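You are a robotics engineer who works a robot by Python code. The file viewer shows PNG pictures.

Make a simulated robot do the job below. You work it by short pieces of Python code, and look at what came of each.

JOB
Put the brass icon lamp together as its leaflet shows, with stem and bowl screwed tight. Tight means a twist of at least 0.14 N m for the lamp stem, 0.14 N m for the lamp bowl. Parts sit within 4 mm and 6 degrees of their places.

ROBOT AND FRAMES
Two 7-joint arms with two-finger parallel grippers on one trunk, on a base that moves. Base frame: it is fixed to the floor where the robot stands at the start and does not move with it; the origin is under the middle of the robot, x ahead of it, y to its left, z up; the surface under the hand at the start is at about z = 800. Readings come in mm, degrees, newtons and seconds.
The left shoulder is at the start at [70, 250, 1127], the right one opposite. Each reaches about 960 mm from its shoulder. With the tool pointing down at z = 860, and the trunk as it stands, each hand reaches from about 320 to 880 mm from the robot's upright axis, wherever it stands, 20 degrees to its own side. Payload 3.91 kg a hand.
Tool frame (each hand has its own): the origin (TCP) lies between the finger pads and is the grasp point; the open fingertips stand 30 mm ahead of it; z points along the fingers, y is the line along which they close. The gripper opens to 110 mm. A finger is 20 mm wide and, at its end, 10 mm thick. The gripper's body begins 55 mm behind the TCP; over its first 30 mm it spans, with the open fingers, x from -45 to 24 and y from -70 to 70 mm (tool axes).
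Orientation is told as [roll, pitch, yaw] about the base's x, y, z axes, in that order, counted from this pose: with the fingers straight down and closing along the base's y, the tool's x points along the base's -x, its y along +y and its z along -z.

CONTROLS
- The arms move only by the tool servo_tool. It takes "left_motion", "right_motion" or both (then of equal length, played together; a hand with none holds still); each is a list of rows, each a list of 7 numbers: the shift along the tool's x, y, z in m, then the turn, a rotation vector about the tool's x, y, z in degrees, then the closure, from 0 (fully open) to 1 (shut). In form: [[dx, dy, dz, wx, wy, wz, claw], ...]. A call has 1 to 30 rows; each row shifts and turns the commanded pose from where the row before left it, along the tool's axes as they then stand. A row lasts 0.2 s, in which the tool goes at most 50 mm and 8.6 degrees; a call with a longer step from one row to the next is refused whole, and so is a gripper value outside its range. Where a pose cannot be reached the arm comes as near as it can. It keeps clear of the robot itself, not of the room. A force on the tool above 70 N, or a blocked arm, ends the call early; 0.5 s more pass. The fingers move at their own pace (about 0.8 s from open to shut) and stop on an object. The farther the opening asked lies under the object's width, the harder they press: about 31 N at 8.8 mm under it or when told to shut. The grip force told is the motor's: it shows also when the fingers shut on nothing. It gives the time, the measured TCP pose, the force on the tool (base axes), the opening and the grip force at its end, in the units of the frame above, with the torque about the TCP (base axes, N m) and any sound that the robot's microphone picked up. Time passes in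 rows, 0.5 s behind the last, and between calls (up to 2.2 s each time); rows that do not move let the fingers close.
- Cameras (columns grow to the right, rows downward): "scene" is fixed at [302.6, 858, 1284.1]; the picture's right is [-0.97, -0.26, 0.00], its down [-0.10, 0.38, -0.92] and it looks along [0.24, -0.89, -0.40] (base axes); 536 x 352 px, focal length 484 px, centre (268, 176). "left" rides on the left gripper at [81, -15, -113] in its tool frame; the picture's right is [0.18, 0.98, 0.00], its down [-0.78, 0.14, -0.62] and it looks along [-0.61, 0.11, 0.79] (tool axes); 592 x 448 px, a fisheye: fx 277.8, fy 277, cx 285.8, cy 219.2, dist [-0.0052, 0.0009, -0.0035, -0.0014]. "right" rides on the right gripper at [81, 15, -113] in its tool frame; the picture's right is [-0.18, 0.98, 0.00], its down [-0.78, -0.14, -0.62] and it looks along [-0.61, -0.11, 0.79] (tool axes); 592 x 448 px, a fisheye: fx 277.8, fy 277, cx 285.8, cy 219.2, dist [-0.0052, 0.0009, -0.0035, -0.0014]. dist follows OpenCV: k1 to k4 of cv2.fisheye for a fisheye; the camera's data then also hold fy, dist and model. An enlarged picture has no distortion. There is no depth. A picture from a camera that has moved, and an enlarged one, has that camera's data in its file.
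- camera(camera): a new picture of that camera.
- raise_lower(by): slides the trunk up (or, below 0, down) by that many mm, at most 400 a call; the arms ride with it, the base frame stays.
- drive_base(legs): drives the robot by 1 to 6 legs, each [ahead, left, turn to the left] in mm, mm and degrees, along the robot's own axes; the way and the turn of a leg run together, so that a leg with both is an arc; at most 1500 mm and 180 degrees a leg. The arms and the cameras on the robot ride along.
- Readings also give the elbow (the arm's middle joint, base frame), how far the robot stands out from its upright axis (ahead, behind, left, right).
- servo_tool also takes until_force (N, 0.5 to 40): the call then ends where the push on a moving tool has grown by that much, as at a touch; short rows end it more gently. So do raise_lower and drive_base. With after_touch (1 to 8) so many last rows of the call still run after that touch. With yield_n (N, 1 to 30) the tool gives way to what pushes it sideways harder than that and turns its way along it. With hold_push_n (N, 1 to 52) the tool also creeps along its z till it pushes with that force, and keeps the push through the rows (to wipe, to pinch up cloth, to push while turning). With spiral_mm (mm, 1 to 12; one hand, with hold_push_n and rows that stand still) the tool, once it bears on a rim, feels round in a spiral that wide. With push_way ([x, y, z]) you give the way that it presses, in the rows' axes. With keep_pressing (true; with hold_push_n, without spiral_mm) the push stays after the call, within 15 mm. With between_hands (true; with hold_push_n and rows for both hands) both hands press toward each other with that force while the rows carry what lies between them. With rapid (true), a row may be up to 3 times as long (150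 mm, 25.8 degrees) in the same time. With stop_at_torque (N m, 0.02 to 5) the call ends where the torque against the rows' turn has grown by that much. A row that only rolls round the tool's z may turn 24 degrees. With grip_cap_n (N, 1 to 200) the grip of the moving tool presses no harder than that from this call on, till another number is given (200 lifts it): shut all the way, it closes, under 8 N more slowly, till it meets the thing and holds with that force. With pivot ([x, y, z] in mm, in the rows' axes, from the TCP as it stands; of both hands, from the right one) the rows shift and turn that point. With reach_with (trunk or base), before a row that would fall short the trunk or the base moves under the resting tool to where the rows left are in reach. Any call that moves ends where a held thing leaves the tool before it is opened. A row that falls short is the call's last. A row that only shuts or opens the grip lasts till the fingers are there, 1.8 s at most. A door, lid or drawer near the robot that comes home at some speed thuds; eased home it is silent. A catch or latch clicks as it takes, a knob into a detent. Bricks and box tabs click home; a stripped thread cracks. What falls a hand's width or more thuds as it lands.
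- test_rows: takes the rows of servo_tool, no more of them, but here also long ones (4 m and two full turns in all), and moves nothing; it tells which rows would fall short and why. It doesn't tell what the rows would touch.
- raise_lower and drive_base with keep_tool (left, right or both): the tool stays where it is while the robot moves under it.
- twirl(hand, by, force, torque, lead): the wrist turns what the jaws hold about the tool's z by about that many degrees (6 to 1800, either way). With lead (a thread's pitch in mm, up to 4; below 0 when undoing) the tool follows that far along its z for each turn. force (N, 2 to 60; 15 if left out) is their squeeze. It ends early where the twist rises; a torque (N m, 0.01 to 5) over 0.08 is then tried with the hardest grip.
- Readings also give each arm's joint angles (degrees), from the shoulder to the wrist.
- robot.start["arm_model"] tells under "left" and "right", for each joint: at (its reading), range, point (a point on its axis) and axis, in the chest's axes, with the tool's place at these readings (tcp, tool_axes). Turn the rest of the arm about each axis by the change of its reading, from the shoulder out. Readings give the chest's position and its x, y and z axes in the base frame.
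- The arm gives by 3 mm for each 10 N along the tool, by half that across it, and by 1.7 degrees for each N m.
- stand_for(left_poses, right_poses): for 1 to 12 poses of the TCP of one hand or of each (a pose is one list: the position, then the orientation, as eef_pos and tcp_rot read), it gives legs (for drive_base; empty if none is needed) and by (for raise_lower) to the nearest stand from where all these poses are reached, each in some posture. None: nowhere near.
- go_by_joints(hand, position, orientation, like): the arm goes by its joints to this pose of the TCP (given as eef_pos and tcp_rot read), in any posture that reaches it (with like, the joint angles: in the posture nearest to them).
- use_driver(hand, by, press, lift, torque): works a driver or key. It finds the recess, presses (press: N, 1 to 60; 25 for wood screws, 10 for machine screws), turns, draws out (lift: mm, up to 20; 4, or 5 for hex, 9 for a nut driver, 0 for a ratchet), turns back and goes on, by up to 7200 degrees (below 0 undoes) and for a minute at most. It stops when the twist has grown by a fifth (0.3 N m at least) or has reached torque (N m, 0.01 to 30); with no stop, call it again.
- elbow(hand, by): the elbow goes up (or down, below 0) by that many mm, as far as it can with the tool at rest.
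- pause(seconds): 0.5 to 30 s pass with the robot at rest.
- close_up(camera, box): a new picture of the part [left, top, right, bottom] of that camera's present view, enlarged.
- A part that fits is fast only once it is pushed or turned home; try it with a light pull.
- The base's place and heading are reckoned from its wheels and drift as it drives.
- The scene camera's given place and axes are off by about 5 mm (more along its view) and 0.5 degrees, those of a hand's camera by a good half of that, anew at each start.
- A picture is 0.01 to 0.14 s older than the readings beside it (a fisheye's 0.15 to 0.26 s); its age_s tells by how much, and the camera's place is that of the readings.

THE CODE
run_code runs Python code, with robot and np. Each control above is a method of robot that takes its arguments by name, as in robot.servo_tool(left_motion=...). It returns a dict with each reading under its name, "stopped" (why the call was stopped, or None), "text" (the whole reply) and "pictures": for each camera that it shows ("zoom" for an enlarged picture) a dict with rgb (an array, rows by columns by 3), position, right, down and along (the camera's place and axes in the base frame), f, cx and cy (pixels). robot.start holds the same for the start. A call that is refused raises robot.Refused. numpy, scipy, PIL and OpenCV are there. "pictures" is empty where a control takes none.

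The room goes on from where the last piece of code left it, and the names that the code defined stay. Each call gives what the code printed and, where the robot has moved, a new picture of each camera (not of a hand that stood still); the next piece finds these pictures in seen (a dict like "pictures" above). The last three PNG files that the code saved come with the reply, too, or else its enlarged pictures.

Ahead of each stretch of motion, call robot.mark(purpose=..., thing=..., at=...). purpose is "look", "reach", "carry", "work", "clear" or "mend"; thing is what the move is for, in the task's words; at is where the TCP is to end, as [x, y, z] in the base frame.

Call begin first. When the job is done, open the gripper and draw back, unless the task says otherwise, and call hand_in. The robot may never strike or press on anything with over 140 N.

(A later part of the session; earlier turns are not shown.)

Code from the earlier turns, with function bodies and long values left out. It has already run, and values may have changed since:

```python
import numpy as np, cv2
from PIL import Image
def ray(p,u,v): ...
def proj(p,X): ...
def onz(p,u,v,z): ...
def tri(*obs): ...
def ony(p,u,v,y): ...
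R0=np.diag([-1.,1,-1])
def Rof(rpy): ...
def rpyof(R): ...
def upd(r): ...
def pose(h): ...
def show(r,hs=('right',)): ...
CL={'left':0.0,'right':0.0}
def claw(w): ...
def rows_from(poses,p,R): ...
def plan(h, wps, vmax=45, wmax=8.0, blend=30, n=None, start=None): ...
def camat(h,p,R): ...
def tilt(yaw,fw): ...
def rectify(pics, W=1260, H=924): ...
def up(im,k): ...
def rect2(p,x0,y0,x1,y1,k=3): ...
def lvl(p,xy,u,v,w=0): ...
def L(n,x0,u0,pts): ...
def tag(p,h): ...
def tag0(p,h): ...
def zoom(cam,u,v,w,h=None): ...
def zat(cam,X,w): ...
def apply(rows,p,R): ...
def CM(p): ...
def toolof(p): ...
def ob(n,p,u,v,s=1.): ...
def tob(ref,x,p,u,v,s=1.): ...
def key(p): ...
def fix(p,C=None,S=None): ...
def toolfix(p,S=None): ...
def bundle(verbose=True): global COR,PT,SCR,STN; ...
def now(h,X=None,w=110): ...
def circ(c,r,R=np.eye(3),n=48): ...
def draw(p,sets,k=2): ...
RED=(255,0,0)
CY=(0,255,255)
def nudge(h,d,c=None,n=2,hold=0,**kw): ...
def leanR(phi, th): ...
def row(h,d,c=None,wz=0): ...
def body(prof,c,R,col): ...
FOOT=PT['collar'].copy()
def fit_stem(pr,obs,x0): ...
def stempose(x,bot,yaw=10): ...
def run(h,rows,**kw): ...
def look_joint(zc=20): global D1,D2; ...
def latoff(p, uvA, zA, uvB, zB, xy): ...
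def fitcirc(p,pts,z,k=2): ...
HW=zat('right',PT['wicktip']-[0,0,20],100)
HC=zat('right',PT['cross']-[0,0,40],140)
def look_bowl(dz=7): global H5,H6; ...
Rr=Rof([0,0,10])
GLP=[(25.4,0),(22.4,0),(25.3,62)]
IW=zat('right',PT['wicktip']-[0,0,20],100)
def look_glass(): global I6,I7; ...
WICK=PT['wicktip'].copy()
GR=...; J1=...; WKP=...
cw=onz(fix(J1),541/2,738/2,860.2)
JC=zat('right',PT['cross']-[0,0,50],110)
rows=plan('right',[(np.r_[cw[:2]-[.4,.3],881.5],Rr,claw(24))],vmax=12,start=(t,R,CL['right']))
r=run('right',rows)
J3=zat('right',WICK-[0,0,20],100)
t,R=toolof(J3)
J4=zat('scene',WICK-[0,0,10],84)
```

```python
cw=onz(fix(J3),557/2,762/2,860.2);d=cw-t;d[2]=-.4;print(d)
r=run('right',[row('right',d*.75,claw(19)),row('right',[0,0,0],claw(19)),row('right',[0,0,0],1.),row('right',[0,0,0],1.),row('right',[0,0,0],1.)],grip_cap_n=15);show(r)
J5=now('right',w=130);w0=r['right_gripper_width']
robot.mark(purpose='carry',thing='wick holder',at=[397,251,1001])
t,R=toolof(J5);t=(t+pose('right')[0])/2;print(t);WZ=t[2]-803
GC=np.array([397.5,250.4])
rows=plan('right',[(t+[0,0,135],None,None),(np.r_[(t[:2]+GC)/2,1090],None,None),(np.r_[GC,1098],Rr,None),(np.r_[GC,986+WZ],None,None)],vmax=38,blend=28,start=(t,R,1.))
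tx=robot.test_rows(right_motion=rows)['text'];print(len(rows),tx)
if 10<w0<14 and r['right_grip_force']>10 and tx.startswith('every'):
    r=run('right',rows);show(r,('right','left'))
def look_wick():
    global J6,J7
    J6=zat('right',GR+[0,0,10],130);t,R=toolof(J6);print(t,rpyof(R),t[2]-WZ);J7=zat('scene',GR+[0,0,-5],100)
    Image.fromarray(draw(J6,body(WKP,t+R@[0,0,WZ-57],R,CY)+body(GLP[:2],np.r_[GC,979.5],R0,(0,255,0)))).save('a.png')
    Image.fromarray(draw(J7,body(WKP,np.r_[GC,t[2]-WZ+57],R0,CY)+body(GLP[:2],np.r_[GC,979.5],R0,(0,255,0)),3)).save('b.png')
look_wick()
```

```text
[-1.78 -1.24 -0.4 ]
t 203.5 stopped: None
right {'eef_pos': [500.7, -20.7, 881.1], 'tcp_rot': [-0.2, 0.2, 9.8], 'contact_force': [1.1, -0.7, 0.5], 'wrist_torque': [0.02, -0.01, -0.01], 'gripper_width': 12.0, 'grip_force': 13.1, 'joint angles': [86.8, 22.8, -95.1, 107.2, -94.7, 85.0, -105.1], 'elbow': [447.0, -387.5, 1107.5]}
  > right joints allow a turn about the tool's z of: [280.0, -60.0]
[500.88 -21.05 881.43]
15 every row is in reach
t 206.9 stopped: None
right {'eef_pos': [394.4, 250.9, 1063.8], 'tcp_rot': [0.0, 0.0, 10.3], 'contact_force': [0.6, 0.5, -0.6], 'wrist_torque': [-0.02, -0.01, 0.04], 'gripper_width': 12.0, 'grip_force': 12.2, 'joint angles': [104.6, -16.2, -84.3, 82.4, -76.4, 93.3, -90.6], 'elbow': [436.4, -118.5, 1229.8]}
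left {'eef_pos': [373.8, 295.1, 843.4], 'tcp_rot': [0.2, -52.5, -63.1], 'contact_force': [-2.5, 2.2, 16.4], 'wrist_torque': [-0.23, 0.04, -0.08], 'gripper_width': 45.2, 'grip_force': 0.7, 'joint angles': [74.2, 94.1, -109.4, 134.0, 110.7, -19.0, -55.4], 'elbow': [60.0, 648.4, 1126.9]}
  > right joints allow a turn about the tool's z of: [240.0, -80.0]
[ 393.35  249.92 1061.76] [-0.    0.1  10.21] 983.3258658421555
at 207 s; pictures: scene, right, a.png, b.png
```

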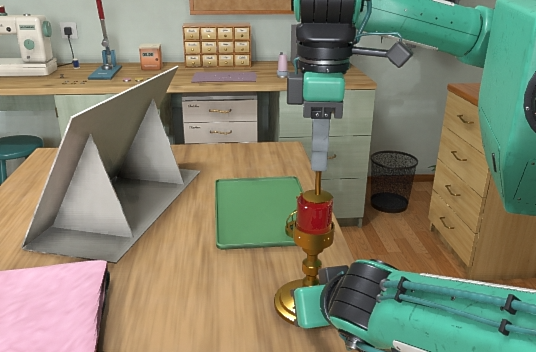

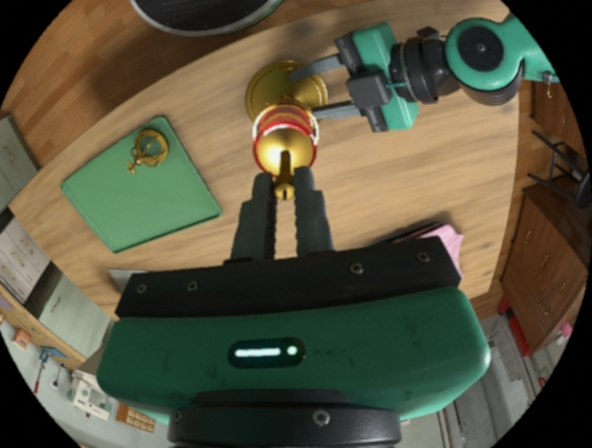

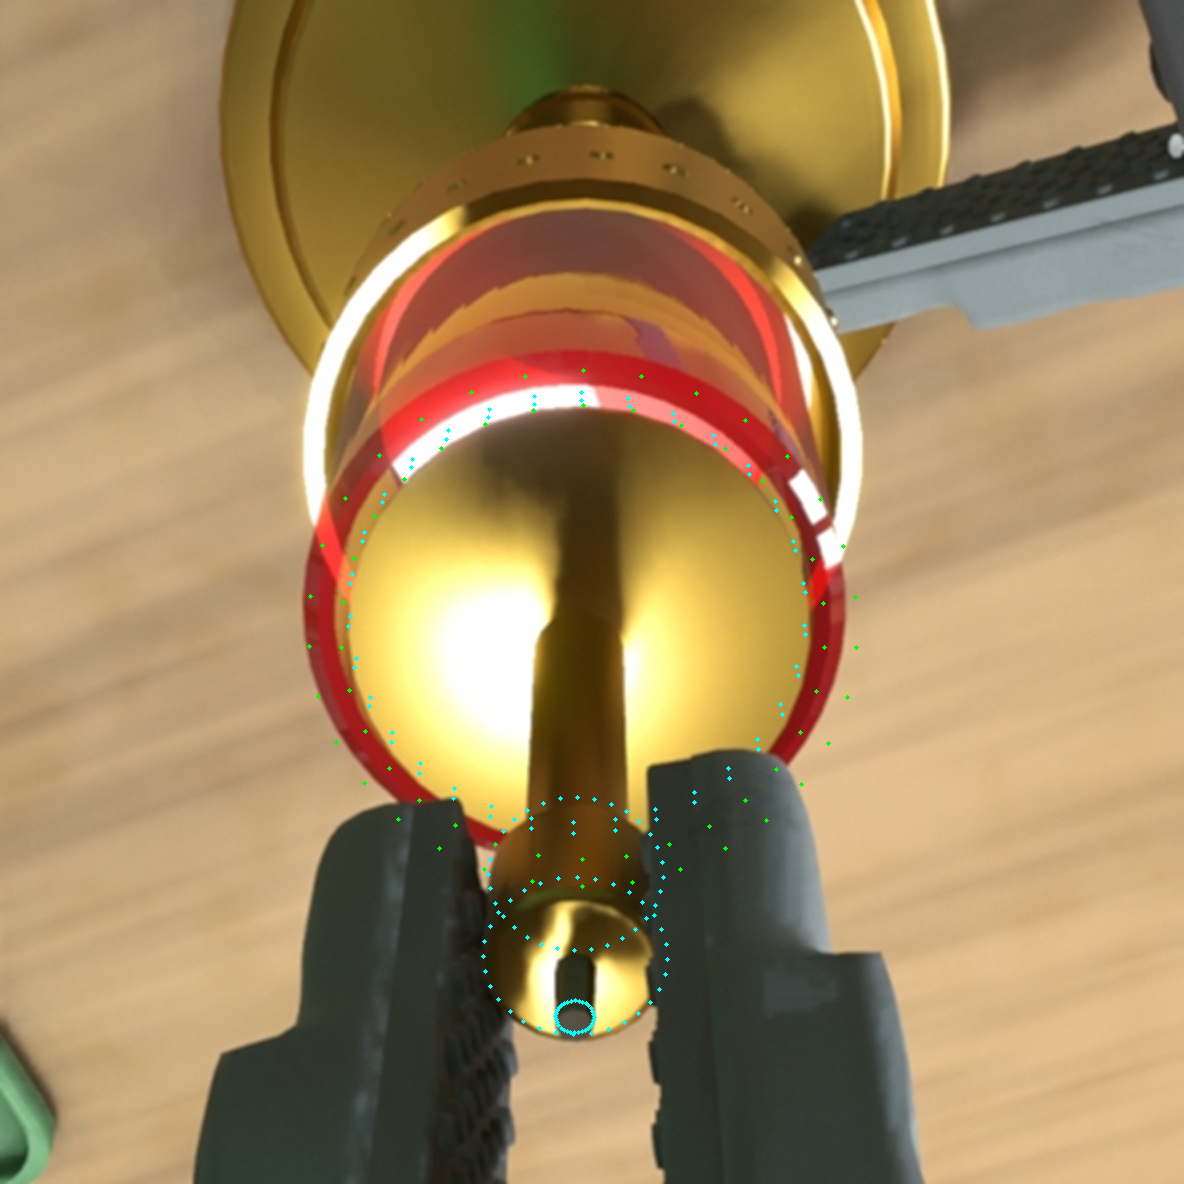

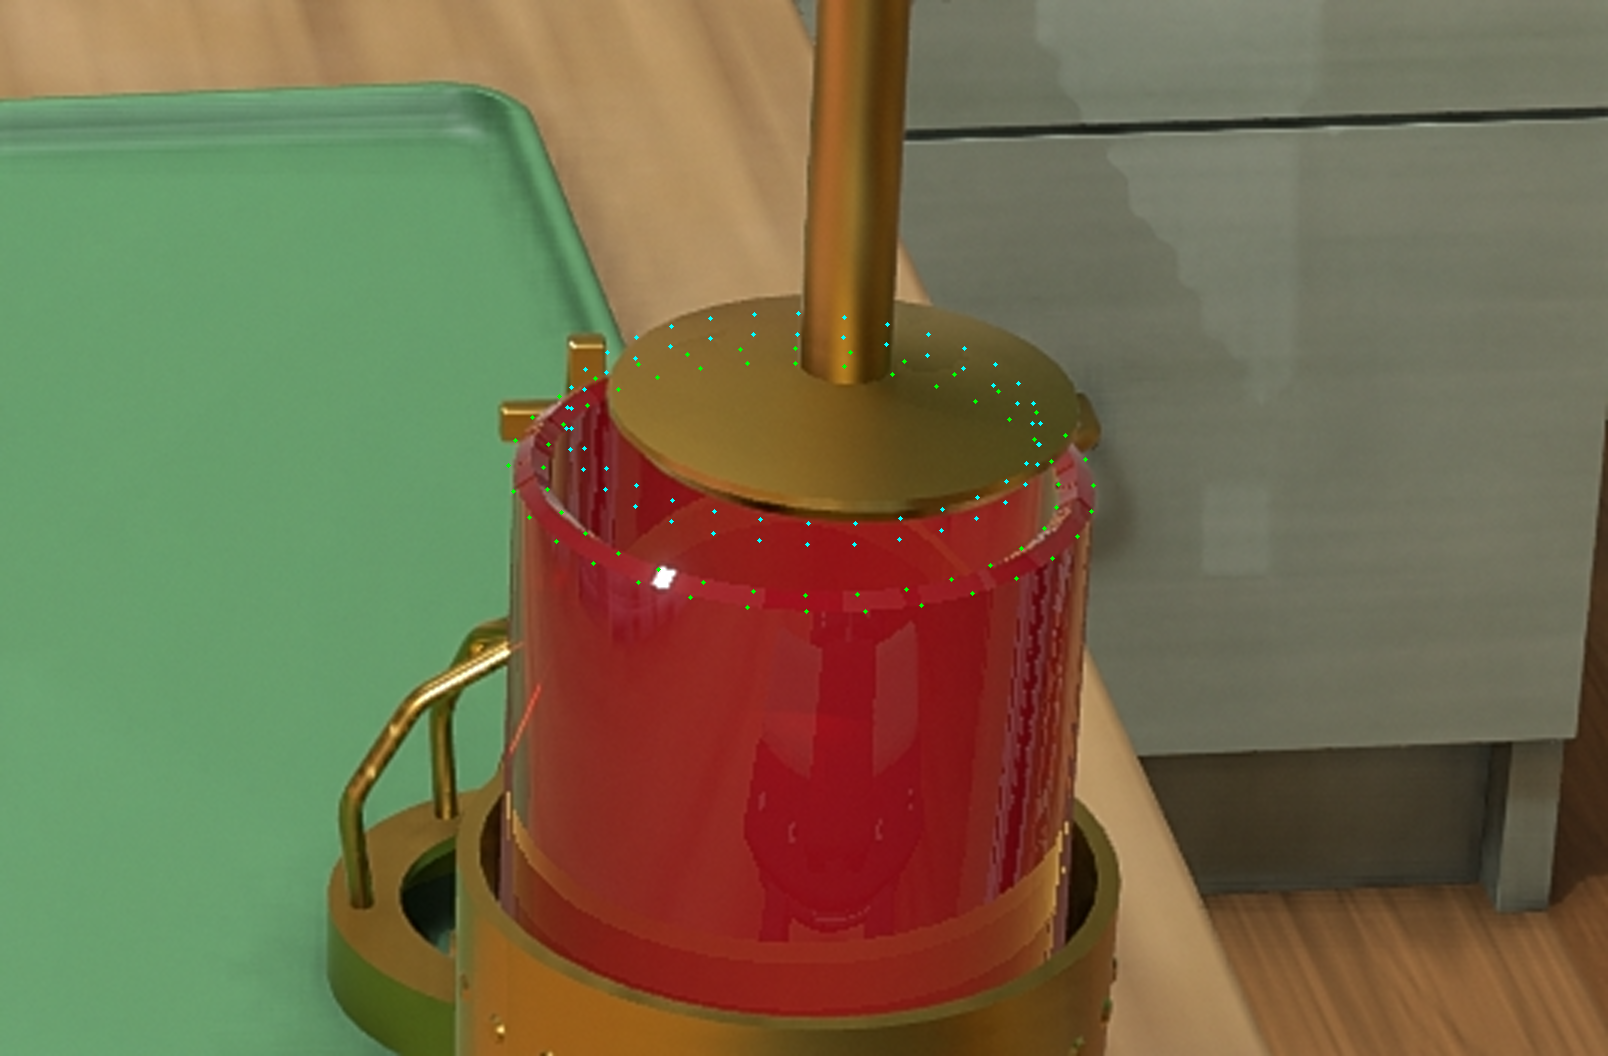

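```python
r=run('right',[row('right',[1.7,-.15,-1]),row('right',[1.5,-.15,-2.5])]);show(r)
look_wick()
```

```text
t 207.8 stopped: None
right {'eef_pos': [398.9, 249.8, 1060.1], 'tcp_rot': [0.0, 0.0, 10.3], 'contact_force': [0.3, 1.2, -1.0], 'wrist_torque': [0.0, 0.0, 0.0], 'gripper_width': 12.0, 'grip_force': 12.5, 'joint angles': [104.3, -16.1, -84.5, 82.1, -76.6, 93.2, -91.0], 'elbow': [437.6, -117.7, 1225.6]}
  > right joints allow a turn about the tool's z of: [240.0, -80.0]
[ 398.33  248.95 1060.34] [-0.05  0.12 10.23] 981.9095755156
at 208 s; pictures: scene, right, a.png, b.png
```

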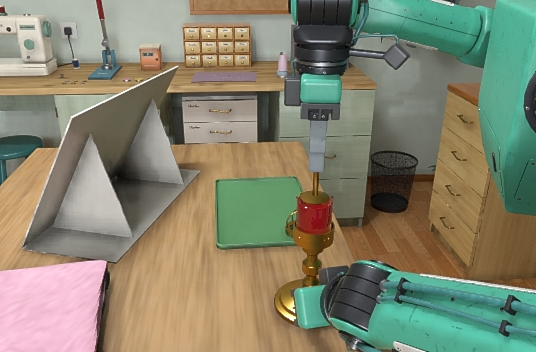

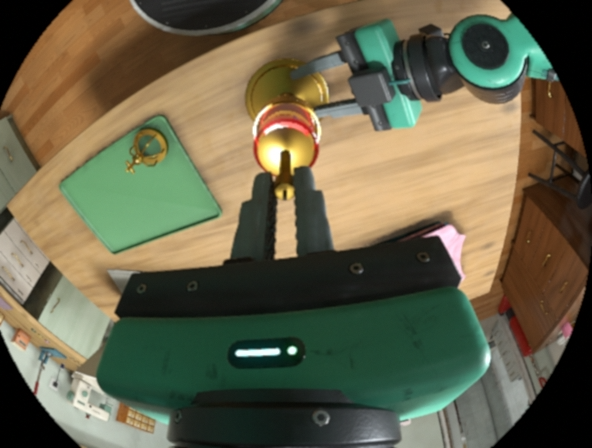

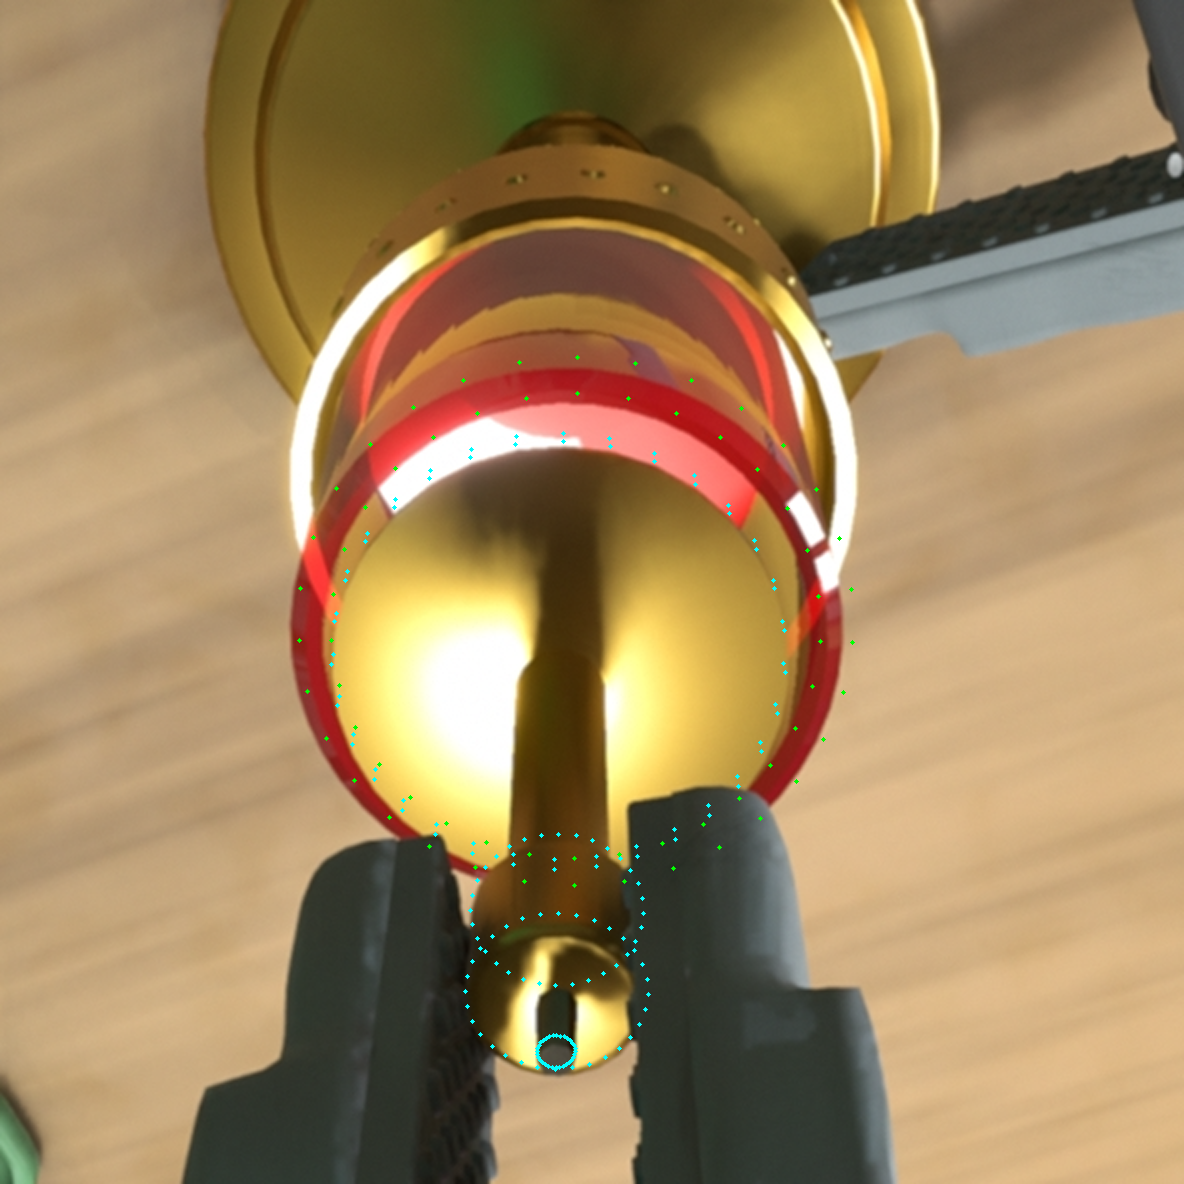

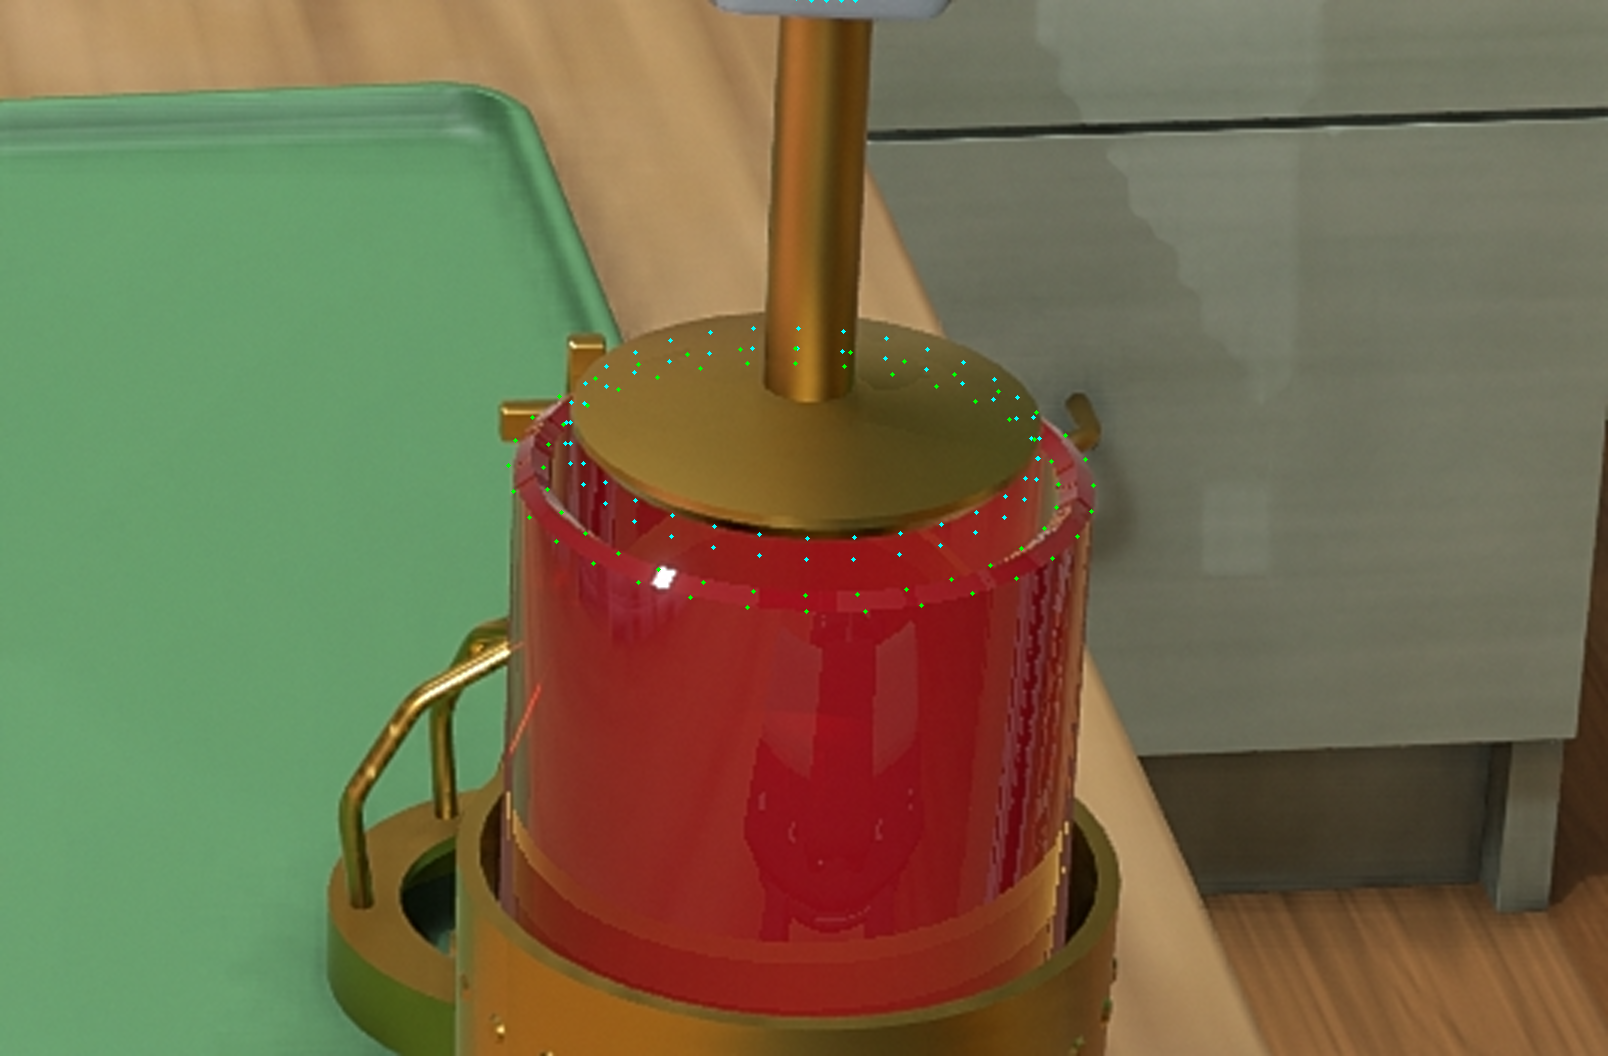

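```python
rows=[row('right',[0,.5,-2]),row('right',[0,0,-2.5]),row('right',[0,0,-3.5])]+[row('right',[0,0,-4.8])]*9+[row('right',[0,0,-3])]+[row('right',[0,0,-1.3])]*11
r=run('right',rows,until_force=2.5);show(r)
look_wick()
```

```text
t 212.0 stopped: stopped in row 19 (right hand): the force on the tool changed by as much as was asked; the commanded pose now lies on the row's line, as far along as the tool got
right {'eef_pos': [398.2, 249.4, 1001.0], 'tcp_rot': [0.0, -0.2, 10.3], 'contact_force': [0.2, 0.7, 1.4], 'wrist_torque': [0.0, 0.06, -0.01], 'gripper_width': 12.0, 'grip_force': 12.2, 'joint angles': [99.9, -16.1, -89.4, 84.4, -80.6, 88.8, -89.9], 'elbow': [444.0, -117.5, 1195.5]}
  > right joints allow a turn about the tool's z of: [270.0, -80.0]
  > stopped in row 19 (right hand): the force on the tool changed by as much as was asked; the commanded pose now lies on the row's line, as far along as the tool got
[ 398.44  250.74 1000.92] [ 0.01 -0.16 10.29] 922.4825421772867
at 212 s; pictures: scene, right, a.png, b.png
```

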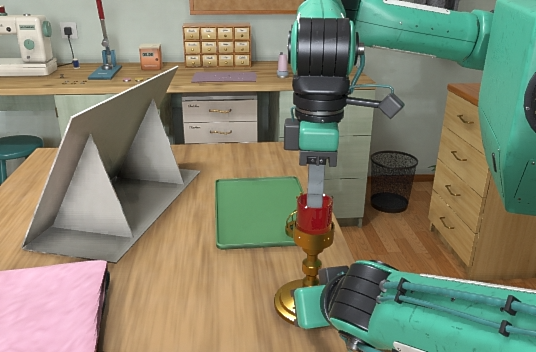

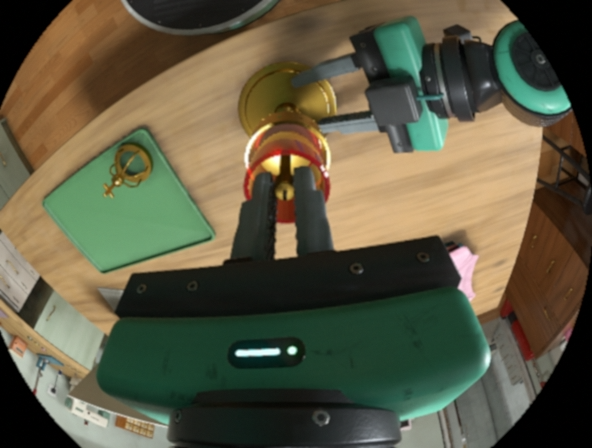

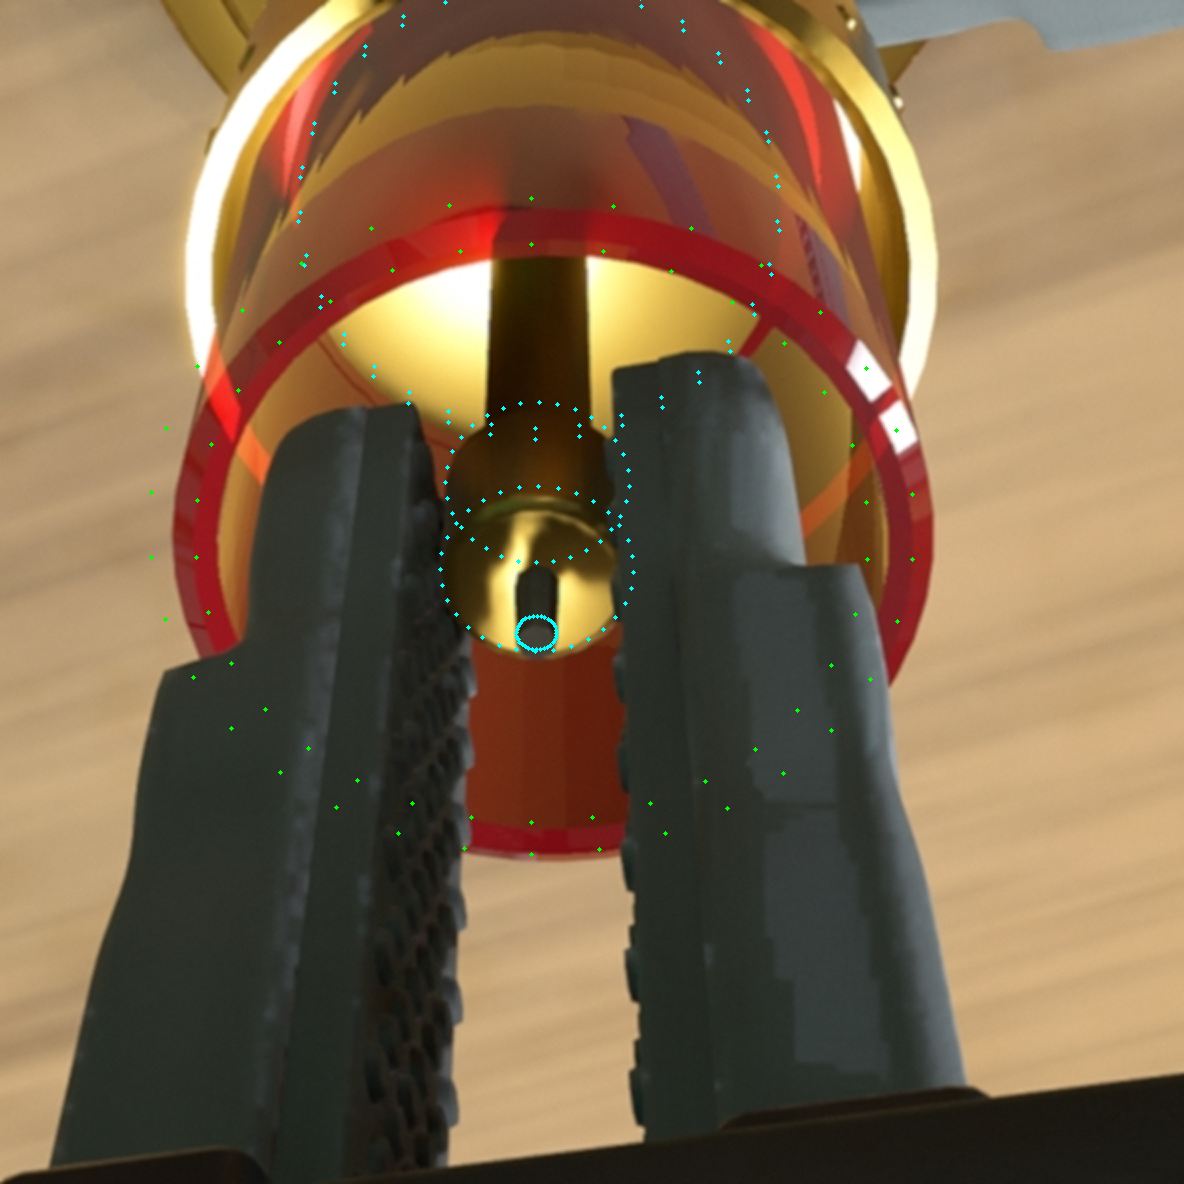

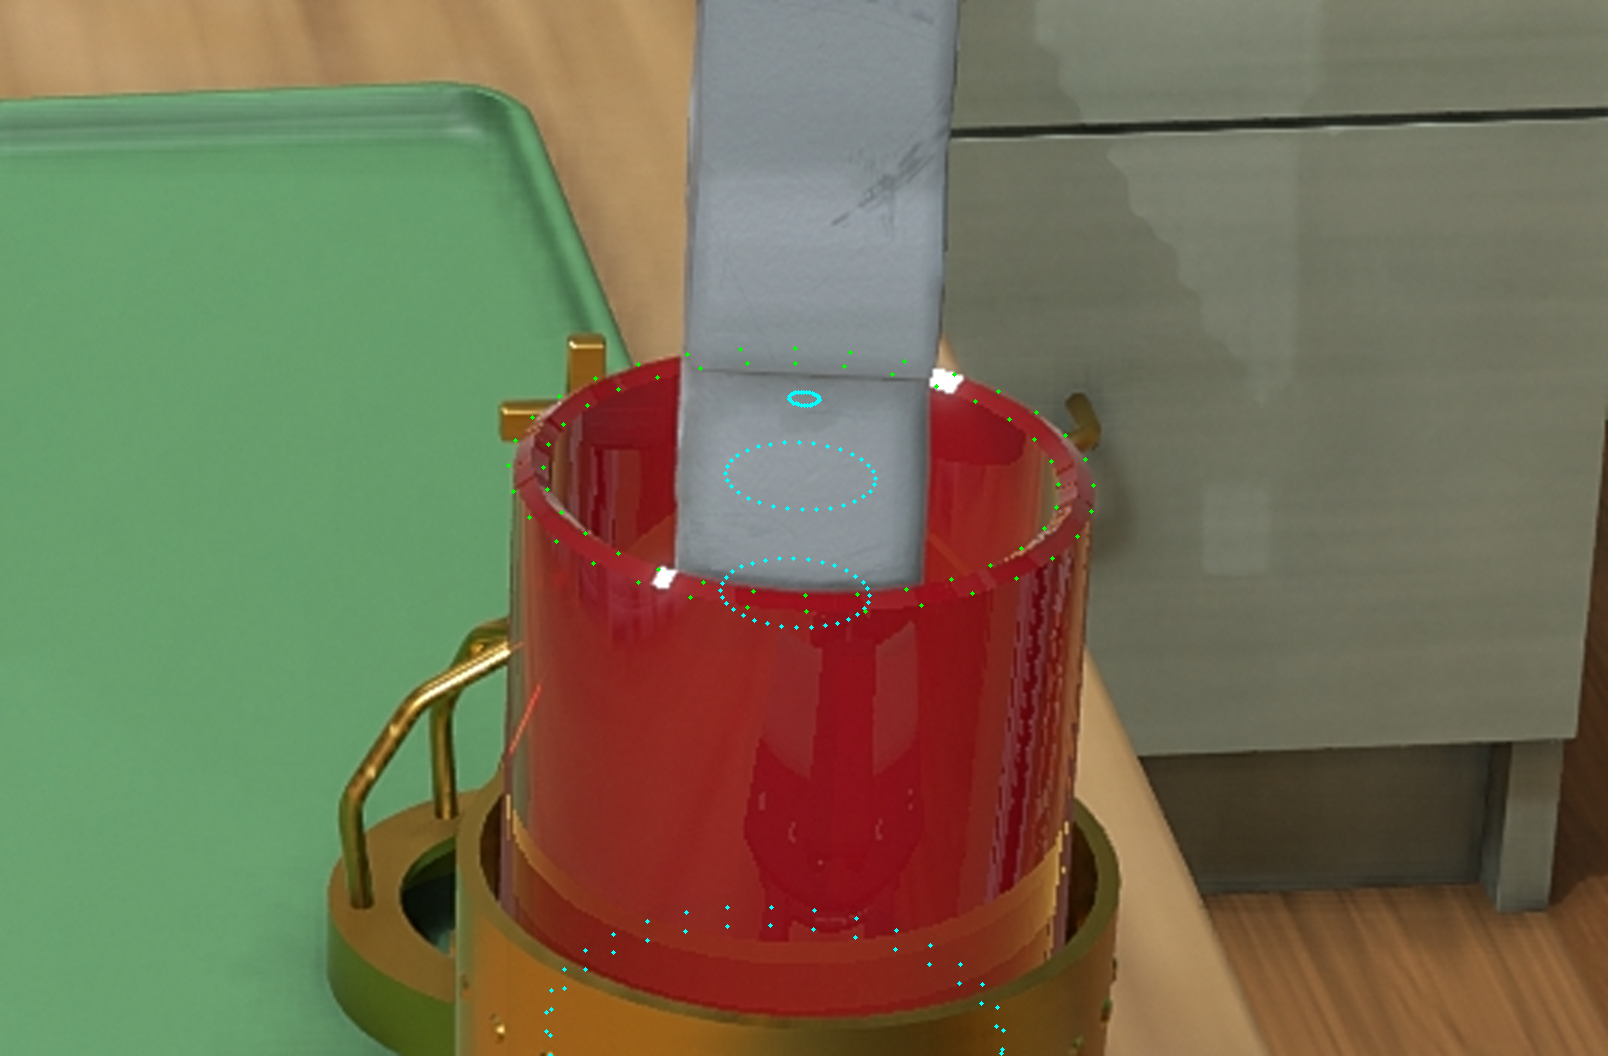

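```python
a,b=onz(fix(JC),600/2,728/2,880),onz(fix(JC),617/2,1008/2,880);cy=np.degrees(np.arctan2(*(b-a)[[1,0]]));print(a,b,cy)
CR=PT['cross'].copy();print(CR,onz(fix(JC),657/2,917/2,888.4))
robot.mark(purpose='clear',thing='wick holder',at=[398,250,1030])
r=run('right',[row('right',[0,.7,0],1.),row('right',[0,0,0],claw(17))]);show(r)
if r['right_gripper_width']>15:
    t,R=pose('right');Rc=Rof([0,0,cy])
    rows=[row('right',[0,0,z]) for z in(3,7,12)]
    rows+=plan('right',[(t+[0,0,50],None,None),(t+[0,0,75],None,None),(np.r_[(CR[:2]+t[:2])/2,1060],Rc,claw(30)),(np.r_[CR[:2],985],Rc,claw(34)),(np.r_[CR[:2],915],Rc,None)],blend=25,start=(t+[0,0,22],R,CL['right']))
    tx=robot.test_rows(right_motion=rows)['text'];print(len(rows),tx)
    CRP=[(8,0),(8,6.2),(29.2,44.3),(20.4,44.3),(29.2,54)]
    if tx.startswith('every'):
        robot.mark(purpose='reach',thing='crown',at=[456,43,881])
        r=run('right',rows);show(r)
        K1=zat('right',CR-[0,0,50],120);t,R=toolof(K1);print(t)
        Image.fromarray(draw(K1,body(CRP,np.r_[CR[:2],857],R0,RED))).save('a.png')
        K2=zat('scene',GR-[0,0,15],100);Image.fromarray(draw(K2,body(WKP[:3],np.r_[GC,979.5],R0,CY)+body(GLP[:2],np.r_[GC,979.5],R0,(0,255,0)),3)).save('b.png')
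```

```text
[446.77  39.75 880.  ] [465.59  46.15 880.  ] 18.772888585685518
[456.36  43.2  888.36] [456.38  43.1  888.4 ]
t 212.8 stopped: None
right {'eef_pos': [398.8, 252.9, 1000.6], 'tcp_rot': [-0.1, -0.1, 10.3], 'contact_force': [-0.2, 0.8, 0.3], 'wrist_torque': [0.0, -0.02, 0.01], 'gripper_width': 17.0, 'grip_force': 0.0, 'joint angles': [99.8, -16.3, -89.4, 84.1, -80.6, 88.8, -89.9], 'elbow': [441.9, -115.9, 1195.1]}
  > right joints allow a turn about the tool's z of: [270.0, -80.0]
14 every row is in reach
t 216.0 stopped: None
right {'eef_pos': [455.5, 41.0, 914.3], 'tcp_rot': [-0.2, 0.1, 18.9], 'contact_force': [0.0, 0.0, 0.2], 'wrist_torque': [0.0, 0.01, 0.01], 'gripper_width': 33.0, 'grip_force': 0.0, 'joint angles': [90.6, 14.3, -94.5, 108.8, -90.9, 85.7, -104.3], 'elbow': [460.2, -329.3, 1133.9]}
  > right joints allow a turn about the tool's z of: [280.0, -60.0]
[455.57  41.16 913.75]
at 216 s; pictures: scene, right, a.png, b.png
```

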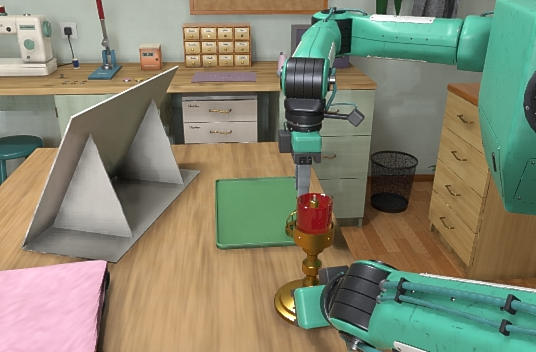

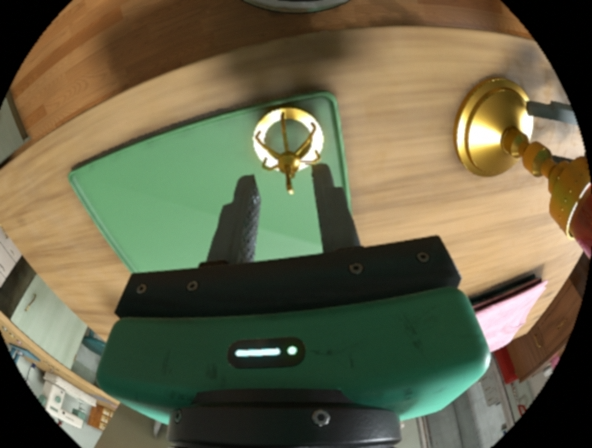

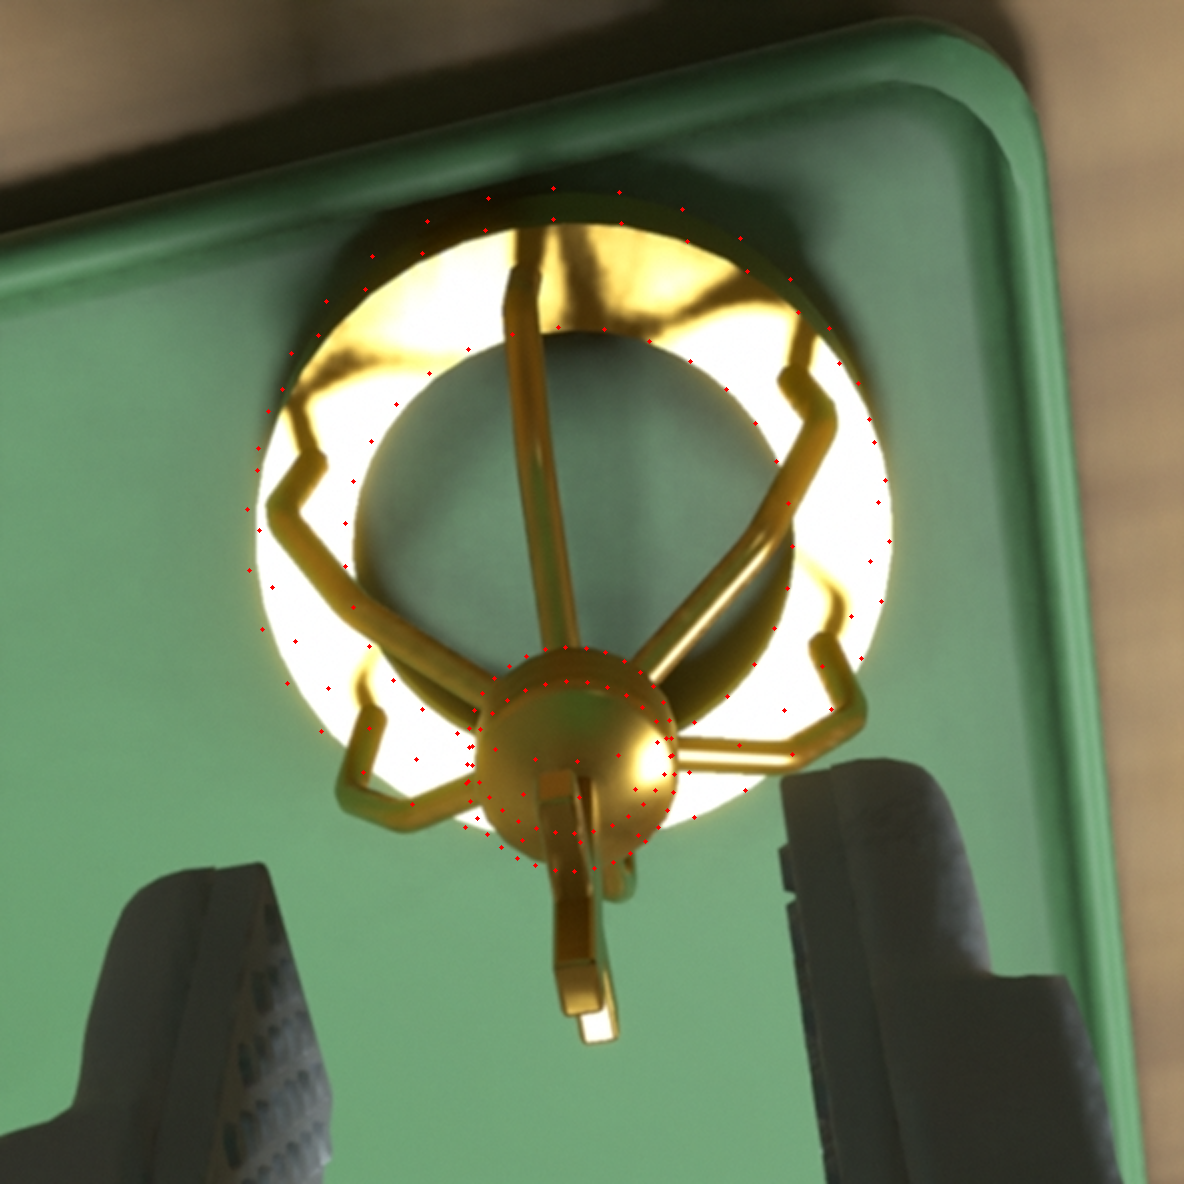

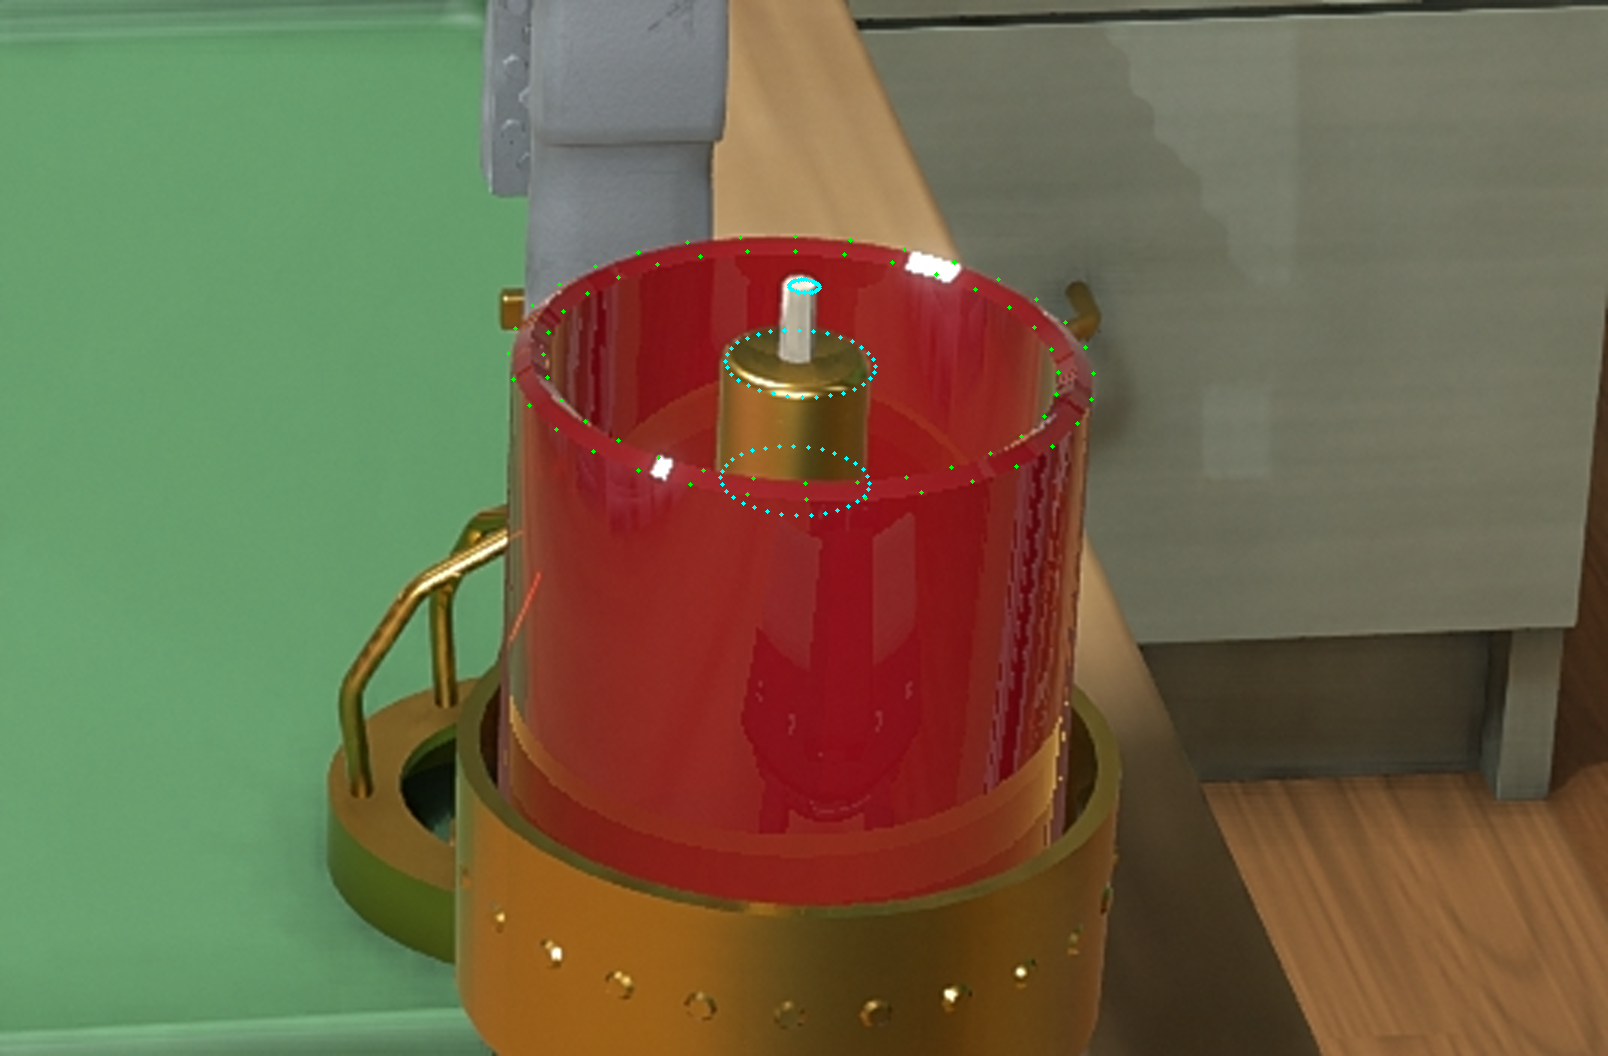

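```python
cc=onz(fix(K1),577/2,780/2,857);print(cc)
rows=plan('right',[(np.r_[cc[:2]-[.2,.4],880.3],Rc,claw(28))],vmax=13,start=(t,R,CL['right']))
r=run('right',rows);show(r)
K3=zat('right',CR-[0,0,45],130);t,R=toolof(K3);print(t)
Image.fromarray(draw(K3,body(CRP,np.r_[t[:2],857],R0,RED))).save('a.png')
K4=zat('left',CR-[0,0,35],100);Image.fromarray(up(K4['rgb'],2)[::-1,::-1]).save('b.png')
```

```text
[456.39  43.7  857.  ]
t 217.6 stopped: None
right {'eef_pos': [455.5, 42.6, 881.0], 'tcp_rot': [-0.3, 0.1, 18.9], 'contact_force': [0.0, 0.3, -0.1], 'wrist_torque': [0.02, -0.02, 0.02], 'gripper_width': 27.0, 'grip_force': 0.1, 'joint angles': [88.0, 13.7, -96.9, 107.9, -94.2, 83.7, -104.2], 'elbow': [463.7, -322.2, 1113.6]}
  > right joints allow a turn about the tool's z of: [280.0, -60.0]
[455.52  43.2  880.08]
at 218 s; pictures: scene, right, a.png, b.png
```

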